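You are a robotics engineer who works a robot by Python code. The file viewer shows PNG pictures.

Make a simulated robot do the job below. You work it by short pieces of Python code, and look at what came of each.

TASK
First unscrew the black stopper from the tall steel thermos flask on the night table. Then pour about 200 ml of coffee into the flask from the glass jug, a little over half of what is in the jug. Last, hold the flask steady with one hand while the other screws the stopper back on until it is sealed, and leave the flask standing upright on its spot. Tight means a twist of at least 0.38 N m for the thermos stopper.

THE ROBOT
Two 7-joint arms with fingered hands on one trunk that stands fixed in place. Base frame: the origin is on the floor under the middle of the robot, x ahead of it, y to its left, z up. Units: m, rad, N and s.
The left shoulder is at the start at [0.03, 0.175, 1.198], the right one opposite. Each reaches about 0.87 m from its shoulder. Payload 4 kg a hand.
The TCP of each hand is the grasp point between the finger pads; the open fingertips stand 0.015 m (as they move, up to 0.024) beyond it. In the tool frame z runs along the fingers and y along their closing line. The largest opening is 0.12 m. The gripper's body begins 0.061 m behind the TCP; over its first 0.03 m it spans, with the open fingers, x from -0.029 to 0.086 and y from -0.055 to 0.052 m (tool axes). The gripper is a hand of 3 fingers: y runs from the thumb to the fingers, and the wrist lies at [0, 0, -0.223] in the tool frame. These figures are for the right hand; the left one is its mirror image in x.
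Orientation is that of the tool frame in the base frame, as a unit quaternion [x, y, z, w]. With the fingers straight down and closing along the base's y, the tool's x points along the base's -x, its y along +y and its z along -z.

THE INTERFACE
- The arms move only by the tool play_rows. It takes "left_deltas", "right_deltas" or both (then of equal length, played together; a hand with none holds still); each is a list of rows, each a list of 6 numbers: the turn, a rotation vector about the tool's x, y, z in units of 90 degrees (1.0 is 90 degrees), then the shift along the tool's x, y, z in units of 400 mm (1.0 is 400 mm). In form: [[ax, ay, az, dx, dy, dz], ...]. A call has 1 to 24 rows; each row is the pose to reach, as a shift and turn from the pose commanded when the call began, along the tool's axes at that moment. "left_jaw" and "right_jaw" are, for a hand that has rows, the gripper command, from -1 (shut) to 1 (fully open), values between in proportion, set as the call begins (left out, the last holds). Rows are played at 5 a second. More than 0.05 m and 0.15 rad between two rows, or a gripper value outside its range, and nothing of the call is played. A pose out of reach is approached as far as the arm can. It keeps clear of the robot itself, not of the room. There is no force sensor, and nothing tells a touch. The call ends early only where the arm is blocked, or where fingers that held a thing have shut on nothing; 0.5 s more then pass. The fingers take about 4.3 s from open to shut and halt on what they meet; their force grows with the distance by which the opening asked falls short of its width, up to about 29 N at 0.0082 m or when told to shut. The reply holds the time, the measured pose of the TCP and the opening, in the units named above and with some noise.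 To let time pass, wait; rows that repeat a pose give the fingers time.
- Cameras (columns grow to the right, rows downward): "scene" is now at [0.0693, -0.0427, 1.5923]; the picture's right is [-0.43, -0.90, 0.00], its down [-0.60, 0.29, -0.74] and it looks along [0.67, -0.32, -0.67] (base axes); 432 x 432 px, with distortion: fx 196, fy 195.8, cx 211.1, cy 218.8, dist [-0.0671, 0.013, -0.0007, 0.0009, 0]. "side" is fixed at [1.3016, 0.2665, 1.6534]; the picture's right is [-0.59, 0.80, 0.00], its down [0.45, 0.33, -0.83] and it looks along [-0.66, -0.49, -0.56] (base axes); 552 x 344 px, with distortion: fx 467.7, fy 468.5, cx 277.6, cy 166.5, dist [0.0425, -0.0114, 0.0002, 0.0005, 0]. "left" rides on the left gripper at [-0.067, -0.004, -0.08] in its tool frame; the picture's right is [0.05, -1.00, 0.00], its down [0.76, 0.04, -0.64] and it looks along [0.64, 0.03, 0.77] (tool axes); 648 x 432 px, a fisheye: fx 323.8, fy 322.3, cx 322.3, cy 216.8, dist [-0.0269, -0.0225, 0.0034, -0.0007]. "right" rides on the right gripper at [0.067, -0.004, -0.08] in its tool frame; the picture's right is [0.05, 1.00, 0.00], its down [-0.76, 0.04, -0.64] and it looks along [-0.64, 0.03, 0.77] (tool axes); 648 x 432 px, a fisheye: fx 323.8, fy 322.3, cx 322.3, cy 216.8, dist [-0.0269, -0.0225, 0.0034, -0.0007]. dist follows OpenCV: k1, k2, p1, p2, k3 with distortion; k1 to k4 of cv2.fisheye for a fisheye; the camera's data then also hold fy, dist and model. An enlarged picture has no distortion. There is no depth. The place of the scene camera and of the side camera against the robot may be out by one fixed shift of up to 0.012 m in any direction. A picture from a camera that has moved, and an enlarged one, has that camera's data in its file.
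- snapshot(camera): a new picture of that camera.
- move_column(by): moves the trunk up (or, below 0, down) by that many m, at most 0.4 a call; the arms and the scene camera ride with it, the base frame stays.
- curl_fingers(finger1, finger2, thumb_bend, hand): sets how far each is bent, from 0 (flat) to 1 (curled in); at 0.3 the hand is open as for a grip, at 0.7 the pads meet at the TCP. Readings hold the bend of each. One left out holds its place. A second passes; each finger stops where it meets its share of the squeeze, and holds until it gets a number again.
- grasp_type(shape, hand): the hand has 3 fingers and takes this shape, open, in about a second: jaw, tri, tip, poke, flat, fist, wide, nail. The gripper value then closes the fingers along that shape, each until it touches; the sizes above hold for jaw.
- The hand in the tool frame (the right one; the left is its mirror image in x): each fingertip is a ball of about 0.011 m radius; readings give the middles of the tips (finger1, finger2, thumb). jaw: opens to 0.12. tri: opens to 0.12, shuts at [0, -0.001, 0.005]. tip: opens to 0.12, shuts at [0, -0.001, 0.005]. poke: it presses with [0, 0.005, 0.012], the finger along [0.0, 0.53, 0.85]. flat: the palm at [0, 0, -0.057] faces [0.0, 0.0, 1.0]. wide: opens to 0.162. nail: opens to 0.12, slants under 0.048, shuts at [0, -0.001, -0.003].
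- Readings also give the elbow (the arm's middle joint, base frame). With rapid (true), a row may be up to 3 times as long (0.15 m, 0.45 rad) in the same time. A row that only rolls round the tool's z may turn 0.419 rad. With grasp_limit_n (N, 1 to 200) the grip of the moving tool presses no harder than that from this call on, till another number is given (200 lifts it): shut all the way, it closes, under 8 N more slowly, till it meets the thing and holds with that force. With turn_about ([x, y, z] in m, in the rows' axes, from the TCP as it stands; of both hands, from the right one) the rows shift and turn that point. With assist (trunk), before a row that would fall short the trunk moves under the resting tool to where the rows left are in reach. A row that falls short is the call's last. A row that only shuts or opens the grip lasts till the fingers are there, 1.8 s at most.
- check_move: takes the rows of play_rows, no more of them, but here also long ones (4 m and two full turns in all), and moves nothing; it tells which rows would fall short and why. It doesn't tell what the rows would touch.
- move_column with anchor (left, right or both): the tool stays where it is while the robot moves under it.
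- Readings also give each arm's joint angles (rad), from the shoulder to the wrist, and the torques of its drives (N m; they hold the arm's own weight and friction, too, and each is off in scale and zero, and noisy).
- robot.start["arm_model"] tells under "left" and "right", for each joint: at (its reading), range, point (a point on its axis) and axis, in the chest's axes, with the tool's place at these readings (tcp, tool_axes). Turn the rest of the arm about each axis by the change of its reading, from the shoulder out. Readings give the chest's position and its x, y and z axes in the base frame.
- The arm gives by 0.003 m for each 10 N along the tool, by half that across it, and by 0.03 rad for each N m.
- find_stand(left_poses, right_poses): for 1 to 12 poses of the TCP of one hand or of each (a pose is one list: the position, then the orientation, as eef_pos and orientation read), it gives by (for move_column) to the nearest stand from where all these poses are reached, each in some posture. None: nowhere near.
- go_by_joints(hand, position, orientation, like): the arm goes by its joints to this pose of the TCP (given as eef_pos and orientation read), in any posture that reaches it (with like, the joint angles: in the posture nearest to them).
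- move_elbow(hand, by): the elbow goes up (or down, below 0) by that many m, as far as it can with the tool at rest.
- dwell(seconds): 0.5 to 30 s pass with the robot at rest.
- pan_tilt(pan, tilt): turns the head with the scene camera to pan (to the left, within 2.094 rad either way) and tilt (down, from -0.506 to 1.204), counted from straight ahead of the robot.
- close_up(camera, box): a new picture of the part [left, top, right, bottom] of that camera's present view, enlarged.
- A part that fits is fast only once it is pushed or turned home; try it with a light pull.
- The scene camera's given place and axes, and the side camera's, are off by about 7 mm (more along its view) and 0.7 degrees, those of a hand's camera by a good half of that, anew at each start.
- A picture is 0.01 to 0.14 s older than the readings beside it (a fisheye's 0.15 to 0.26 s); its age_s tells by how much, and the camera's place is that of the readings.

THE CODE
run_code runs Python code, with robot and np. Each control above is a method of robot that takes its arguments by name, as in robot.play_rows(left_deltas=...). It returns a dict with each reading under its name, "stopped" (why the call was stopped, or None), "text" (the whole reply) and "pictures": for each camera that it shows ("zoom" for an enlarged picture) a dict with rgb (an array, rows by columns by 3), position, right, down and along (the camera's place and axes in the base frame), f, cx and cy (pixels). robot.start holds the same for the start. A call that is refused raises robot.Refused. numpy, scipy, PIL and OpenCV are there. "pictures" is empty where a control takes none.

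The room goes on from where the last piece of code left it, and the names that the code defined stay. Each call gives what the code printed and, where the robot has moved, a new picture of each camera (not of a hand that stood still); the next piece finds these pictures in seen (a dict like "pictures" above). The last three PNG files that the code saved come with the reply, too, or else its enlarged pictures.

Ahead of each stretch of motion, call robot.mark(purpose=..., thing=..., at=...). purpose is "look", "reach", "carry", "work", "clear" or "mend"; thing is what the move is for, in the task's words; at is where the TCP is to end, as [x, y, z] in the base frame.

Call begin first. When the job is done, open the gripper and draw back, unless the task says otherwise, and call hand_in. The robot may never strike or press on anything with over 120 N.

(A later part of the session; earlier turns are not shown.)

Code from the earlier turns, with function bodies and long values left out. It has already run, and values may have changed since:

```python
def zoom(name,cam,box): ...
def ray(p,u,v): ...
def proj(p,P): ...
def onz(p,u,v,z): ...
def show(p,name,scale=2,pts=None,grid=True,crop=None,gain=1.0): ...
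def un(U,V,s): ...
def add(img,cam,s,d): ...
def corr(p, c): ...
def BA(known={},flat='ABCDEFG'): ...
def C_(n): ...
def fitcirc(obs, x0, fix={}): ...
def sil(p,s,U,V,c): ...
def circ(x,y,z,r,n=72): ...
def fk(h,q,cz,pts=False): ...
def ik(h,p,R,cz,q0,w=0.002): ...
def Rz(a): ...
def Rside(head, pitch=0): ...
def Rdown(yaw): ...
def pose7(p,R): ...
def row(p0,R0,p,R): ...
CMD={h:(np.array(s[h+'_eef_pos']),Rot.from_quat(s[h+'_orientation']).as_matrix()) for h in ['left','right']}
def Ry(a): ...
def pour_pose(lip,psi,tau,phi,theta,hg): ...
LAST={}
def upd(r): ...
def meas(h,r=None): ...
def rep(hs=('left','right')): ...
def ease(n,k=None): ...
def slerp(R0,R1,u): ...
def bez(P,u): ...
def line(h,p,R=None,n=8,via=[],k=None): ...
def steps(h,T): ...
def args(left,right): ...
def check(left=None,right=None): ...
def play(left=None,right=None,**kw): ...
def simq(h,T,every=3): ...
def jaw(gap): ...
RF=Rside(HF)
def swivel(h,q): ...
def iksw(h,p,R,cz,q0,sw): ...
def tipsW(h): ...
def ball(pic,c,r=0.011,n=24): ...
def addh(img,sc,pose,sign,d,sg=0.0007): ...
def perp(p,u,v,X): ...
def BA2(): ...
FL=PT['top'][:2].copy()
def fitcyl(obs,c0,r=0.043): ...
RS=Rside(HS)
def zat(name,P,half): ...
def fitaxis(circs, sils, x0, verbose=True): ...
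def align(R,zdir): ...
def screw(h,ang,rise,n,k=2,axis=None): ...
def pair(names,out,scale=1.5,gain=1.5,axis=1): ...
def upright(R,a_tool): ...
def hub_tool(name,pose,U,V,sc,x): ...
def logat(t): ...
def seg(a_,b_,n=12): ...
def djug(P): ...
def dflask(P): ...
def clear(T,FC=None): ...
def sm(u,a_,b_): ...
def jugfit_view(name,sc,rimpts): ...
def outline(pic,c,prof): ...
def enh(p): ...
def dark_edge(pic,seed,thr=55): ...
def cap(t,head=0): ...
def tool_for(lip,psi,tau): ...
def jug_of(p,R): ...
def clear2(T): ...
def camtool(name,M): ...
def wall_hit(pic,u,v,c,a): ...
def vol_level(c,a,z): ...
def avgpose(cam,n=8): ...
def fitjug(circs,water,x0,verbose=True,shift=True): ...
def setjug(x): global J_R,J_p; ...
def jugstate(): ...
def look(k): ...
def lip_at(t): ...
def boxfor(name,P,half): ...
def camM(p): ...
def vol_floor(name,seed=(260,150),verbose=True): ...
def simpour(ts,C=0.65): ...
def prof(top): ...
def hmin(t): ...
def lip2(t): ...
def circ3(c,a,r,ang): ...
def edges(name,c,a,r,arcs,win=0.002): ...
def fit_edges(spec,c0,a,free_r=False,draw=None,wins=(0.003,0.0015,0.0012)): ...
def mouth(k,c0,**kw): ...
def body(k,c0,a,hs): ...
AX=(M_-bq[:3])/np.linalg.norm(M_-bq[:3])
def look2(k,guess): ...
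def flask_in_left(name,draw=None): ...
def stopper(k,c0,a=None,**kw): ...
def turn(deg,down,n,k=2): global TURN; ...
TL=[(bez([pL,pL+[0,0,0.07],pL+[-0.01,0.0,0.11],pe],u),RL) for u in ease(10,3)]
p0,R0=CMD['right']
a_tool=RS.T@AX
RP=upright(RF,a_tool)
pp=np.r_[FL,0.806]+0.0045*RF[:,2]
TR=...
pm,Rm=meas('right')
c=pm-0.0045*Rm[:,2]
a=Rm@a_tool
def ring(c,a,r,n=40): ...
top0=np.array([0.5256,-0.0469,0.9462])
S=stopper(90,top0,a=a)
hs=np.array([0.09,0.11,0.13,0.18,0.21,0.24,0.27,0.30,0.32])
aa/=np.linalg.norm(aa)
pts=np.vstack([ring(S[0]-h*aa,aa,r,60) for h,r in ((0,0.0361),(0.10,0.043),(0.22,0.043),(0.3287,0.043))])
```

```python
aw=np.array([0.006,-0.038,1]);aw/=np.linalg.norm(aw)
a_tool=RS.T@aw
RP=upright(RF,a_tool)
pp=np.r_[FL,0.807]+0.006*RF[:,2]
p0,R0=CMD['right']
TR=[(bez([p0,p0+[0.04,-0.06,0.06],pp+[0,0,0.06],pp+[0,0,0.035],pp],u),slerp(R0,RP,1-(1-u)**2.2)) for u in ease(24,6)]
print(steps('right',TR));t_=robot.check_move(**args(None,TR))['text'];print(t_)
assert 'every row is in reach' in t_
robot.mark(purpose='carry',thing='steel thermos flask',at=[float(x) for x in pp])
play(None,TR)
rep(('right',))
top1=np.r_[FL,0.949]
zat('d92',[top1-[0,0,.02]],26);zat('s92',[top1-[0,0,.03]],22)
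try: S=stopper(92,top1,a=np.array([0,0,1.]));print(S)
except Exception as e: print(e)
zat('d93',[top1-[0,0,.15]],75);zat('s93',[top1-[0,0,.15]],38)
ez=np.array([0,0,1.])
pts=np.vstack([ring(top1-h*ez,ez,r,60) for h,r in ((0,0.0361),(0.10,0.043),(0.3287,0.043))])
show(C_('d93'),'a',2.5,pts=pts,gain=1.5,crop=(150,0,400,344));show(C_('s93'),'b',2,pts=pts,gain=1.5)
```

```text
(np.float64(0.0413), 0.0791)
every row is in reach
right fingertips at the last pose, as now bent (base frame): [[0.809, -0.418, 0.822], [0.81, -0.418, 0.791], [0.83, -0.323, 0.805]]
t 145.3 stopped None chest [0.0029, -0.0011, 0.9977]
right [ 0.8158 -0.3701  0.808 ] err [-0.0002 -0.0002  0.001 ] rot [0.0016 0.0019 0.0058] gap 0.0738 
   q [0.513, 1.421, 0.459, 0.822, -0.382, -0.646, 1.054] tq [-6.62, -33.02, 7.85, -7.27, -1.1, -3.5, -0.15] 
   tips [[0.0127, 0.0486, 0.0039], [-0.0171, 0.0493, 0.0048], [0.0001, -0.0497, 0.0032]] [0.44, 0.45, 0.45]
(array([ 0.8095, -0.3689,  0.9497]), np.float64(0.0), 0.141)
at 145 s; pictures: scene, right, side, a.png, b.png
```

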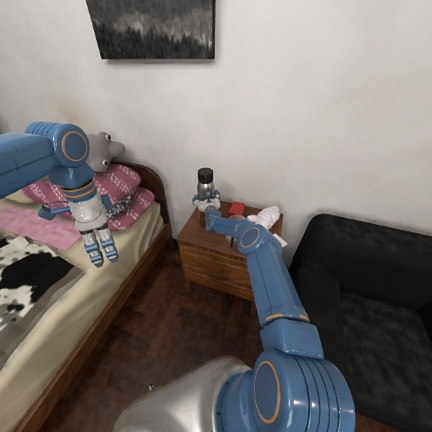

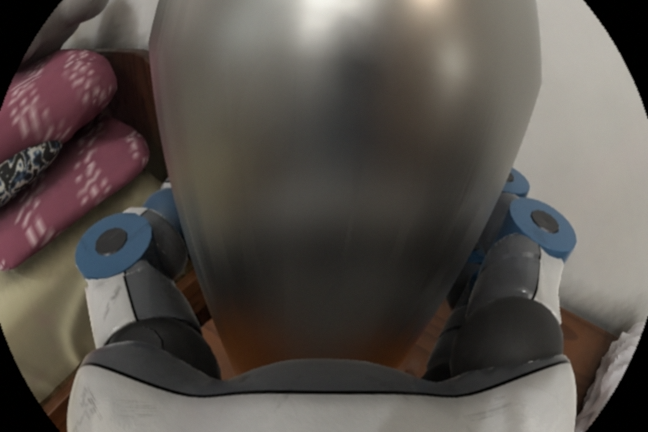

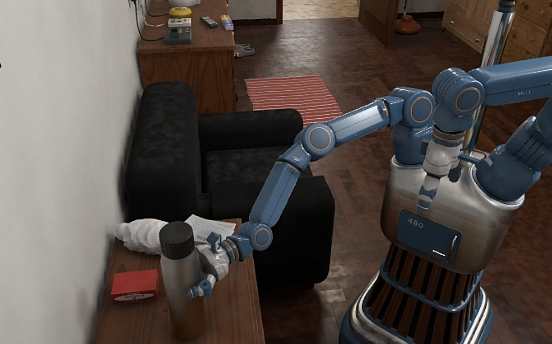

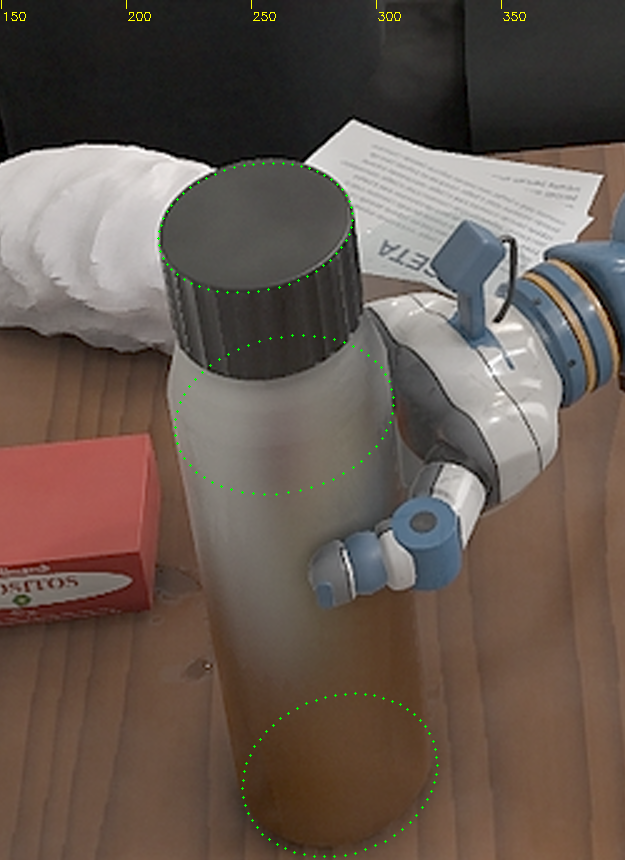

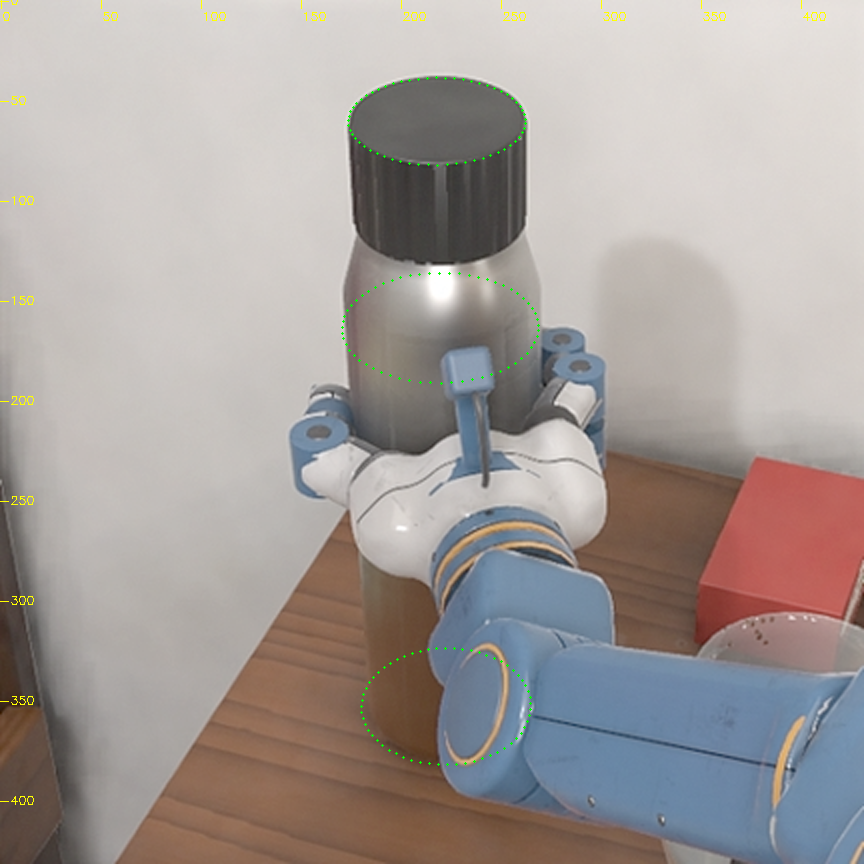

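```python
pb=pp-0.17*RF[:,2]+[0,0,0.05]
TB=[(bez([pp,pp-0.09*RF[:,2],pb],u),RP) for u in ease(10,3)]
t_=robot.check_move(**args(None,TB))['text'];print(t_,steps('right',TB))
assert 'every row is in reach' in t_
robot.mark(purpose='clear',thing='steel thermos flask',at=[float(x) for x in pb])
play(None,[CMD['right']],right_jaw=1)
print(LAST['right_finger_gap'],LAST['right_fingertips'])
assert LAST['right_finger_gap']>0.105
play(None,TB)
rep(('right',))
zat('d94',[top1-[0,0,.02]],26);zat('s94',[top1-[0,0,.03]],22)
print(stopper(94,top1,a=ez))
zat('d95',[[0.72,-0.43,0.74]],85);zat('s95',[[0.74,-0.43,0.75]],55)
show(C_('d95'),'a',2,gain=1.4);show(C_('s95'),'b',2,gain=1.3)
```

```text
every row is in reach
right fingertips at the last pose, as now bent (base frame): [[0.644, -0.38, 0.872], [0.644, -0.381, 0.842], [0.664, -0.285, 0.855]] (np.float64(0.0258), 0.0)
0.1199 [[0.0155, 0.0713, 0.005], [-0.0147, 0.0709, 0.0053], [-0.0002, -0.0712, 0.0028]]
t 149.3 stopped None chest [0.0003, -0.0003, 0.9977]
right [ 0.651  -0.3319  0.8566] err [ 0.0007 -0.0002 -0.0004] rot [0.0003 0.0034 0.0015] gap 0.1193 
   q [0.728, 0.969, 0.483, 1.869, -0.244, -1.187, 0.897] tq [-4.37, -22.11, 8.57, -2.64, -1.0, -1.67, -0.15] 
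   tips [[0.0149, 0.07, 0.005], [-0.0147, 0.0709, 0.0053], [-0.0002, -0.0712, 0.0028]] [0.3, 0.29, 0.3]
(array([ 0.8086, -0.3722,  0.9494]), np.float64(-0.0), 0.161)
at 149 s; pictures: scene, right, side, a.png, b.png
```

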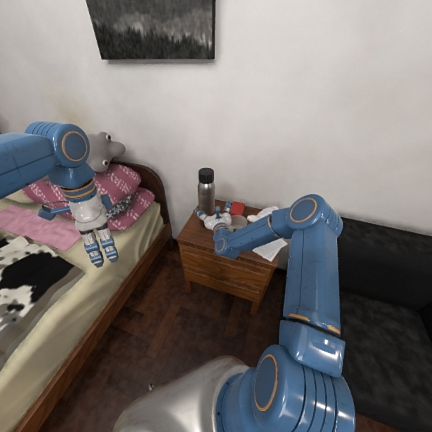

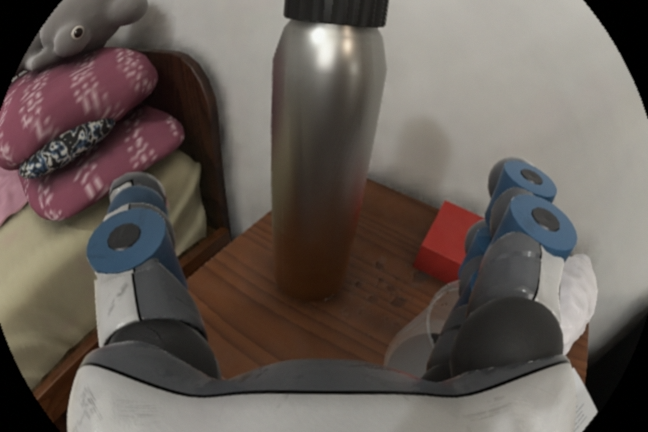

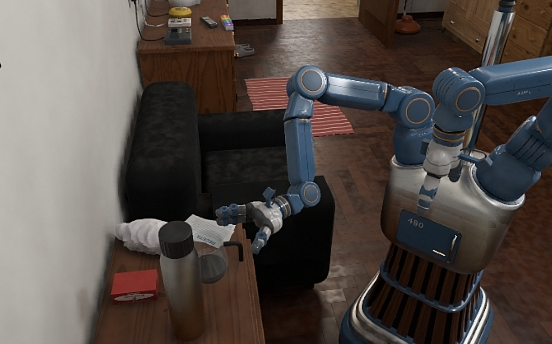

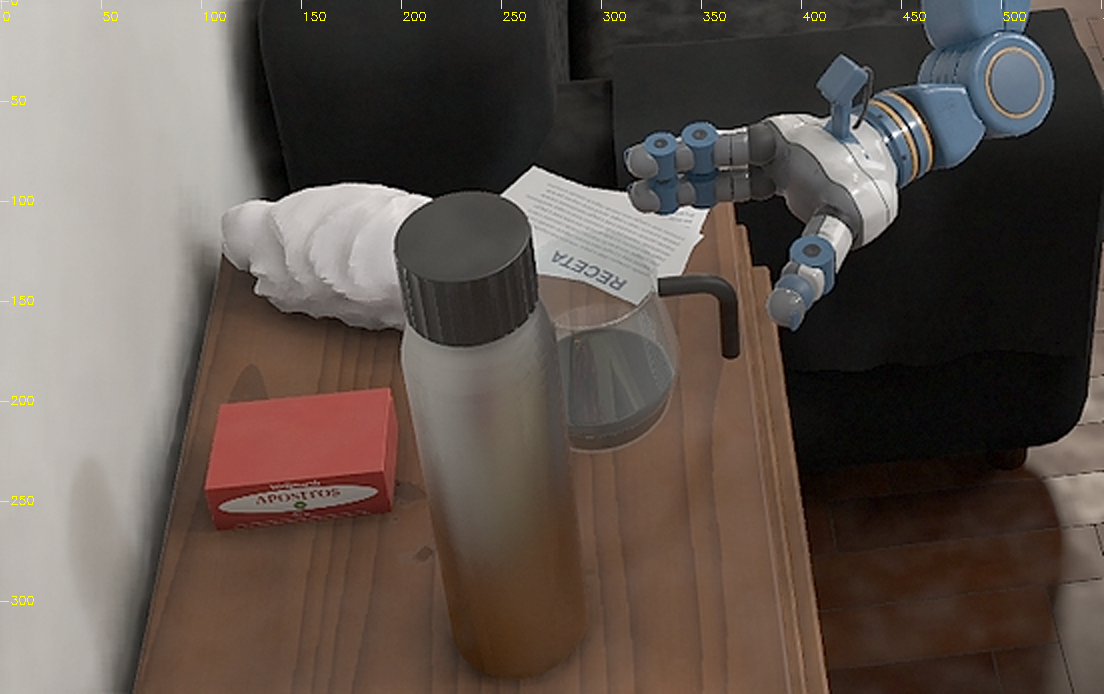

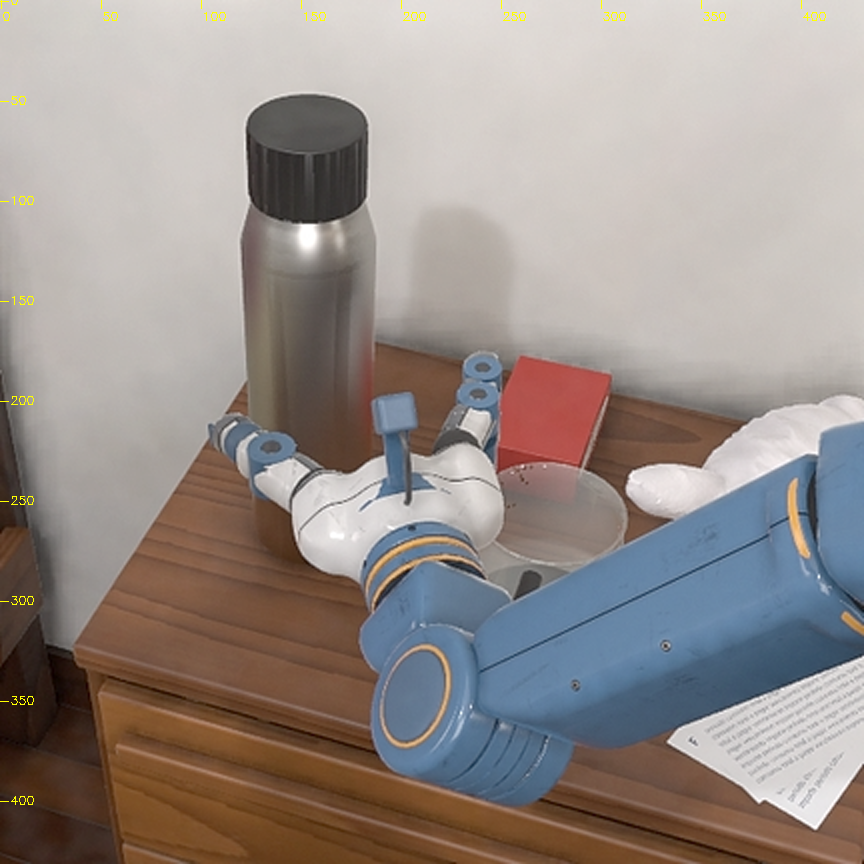

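Request:
hand_in()

```text
Handed in.
```

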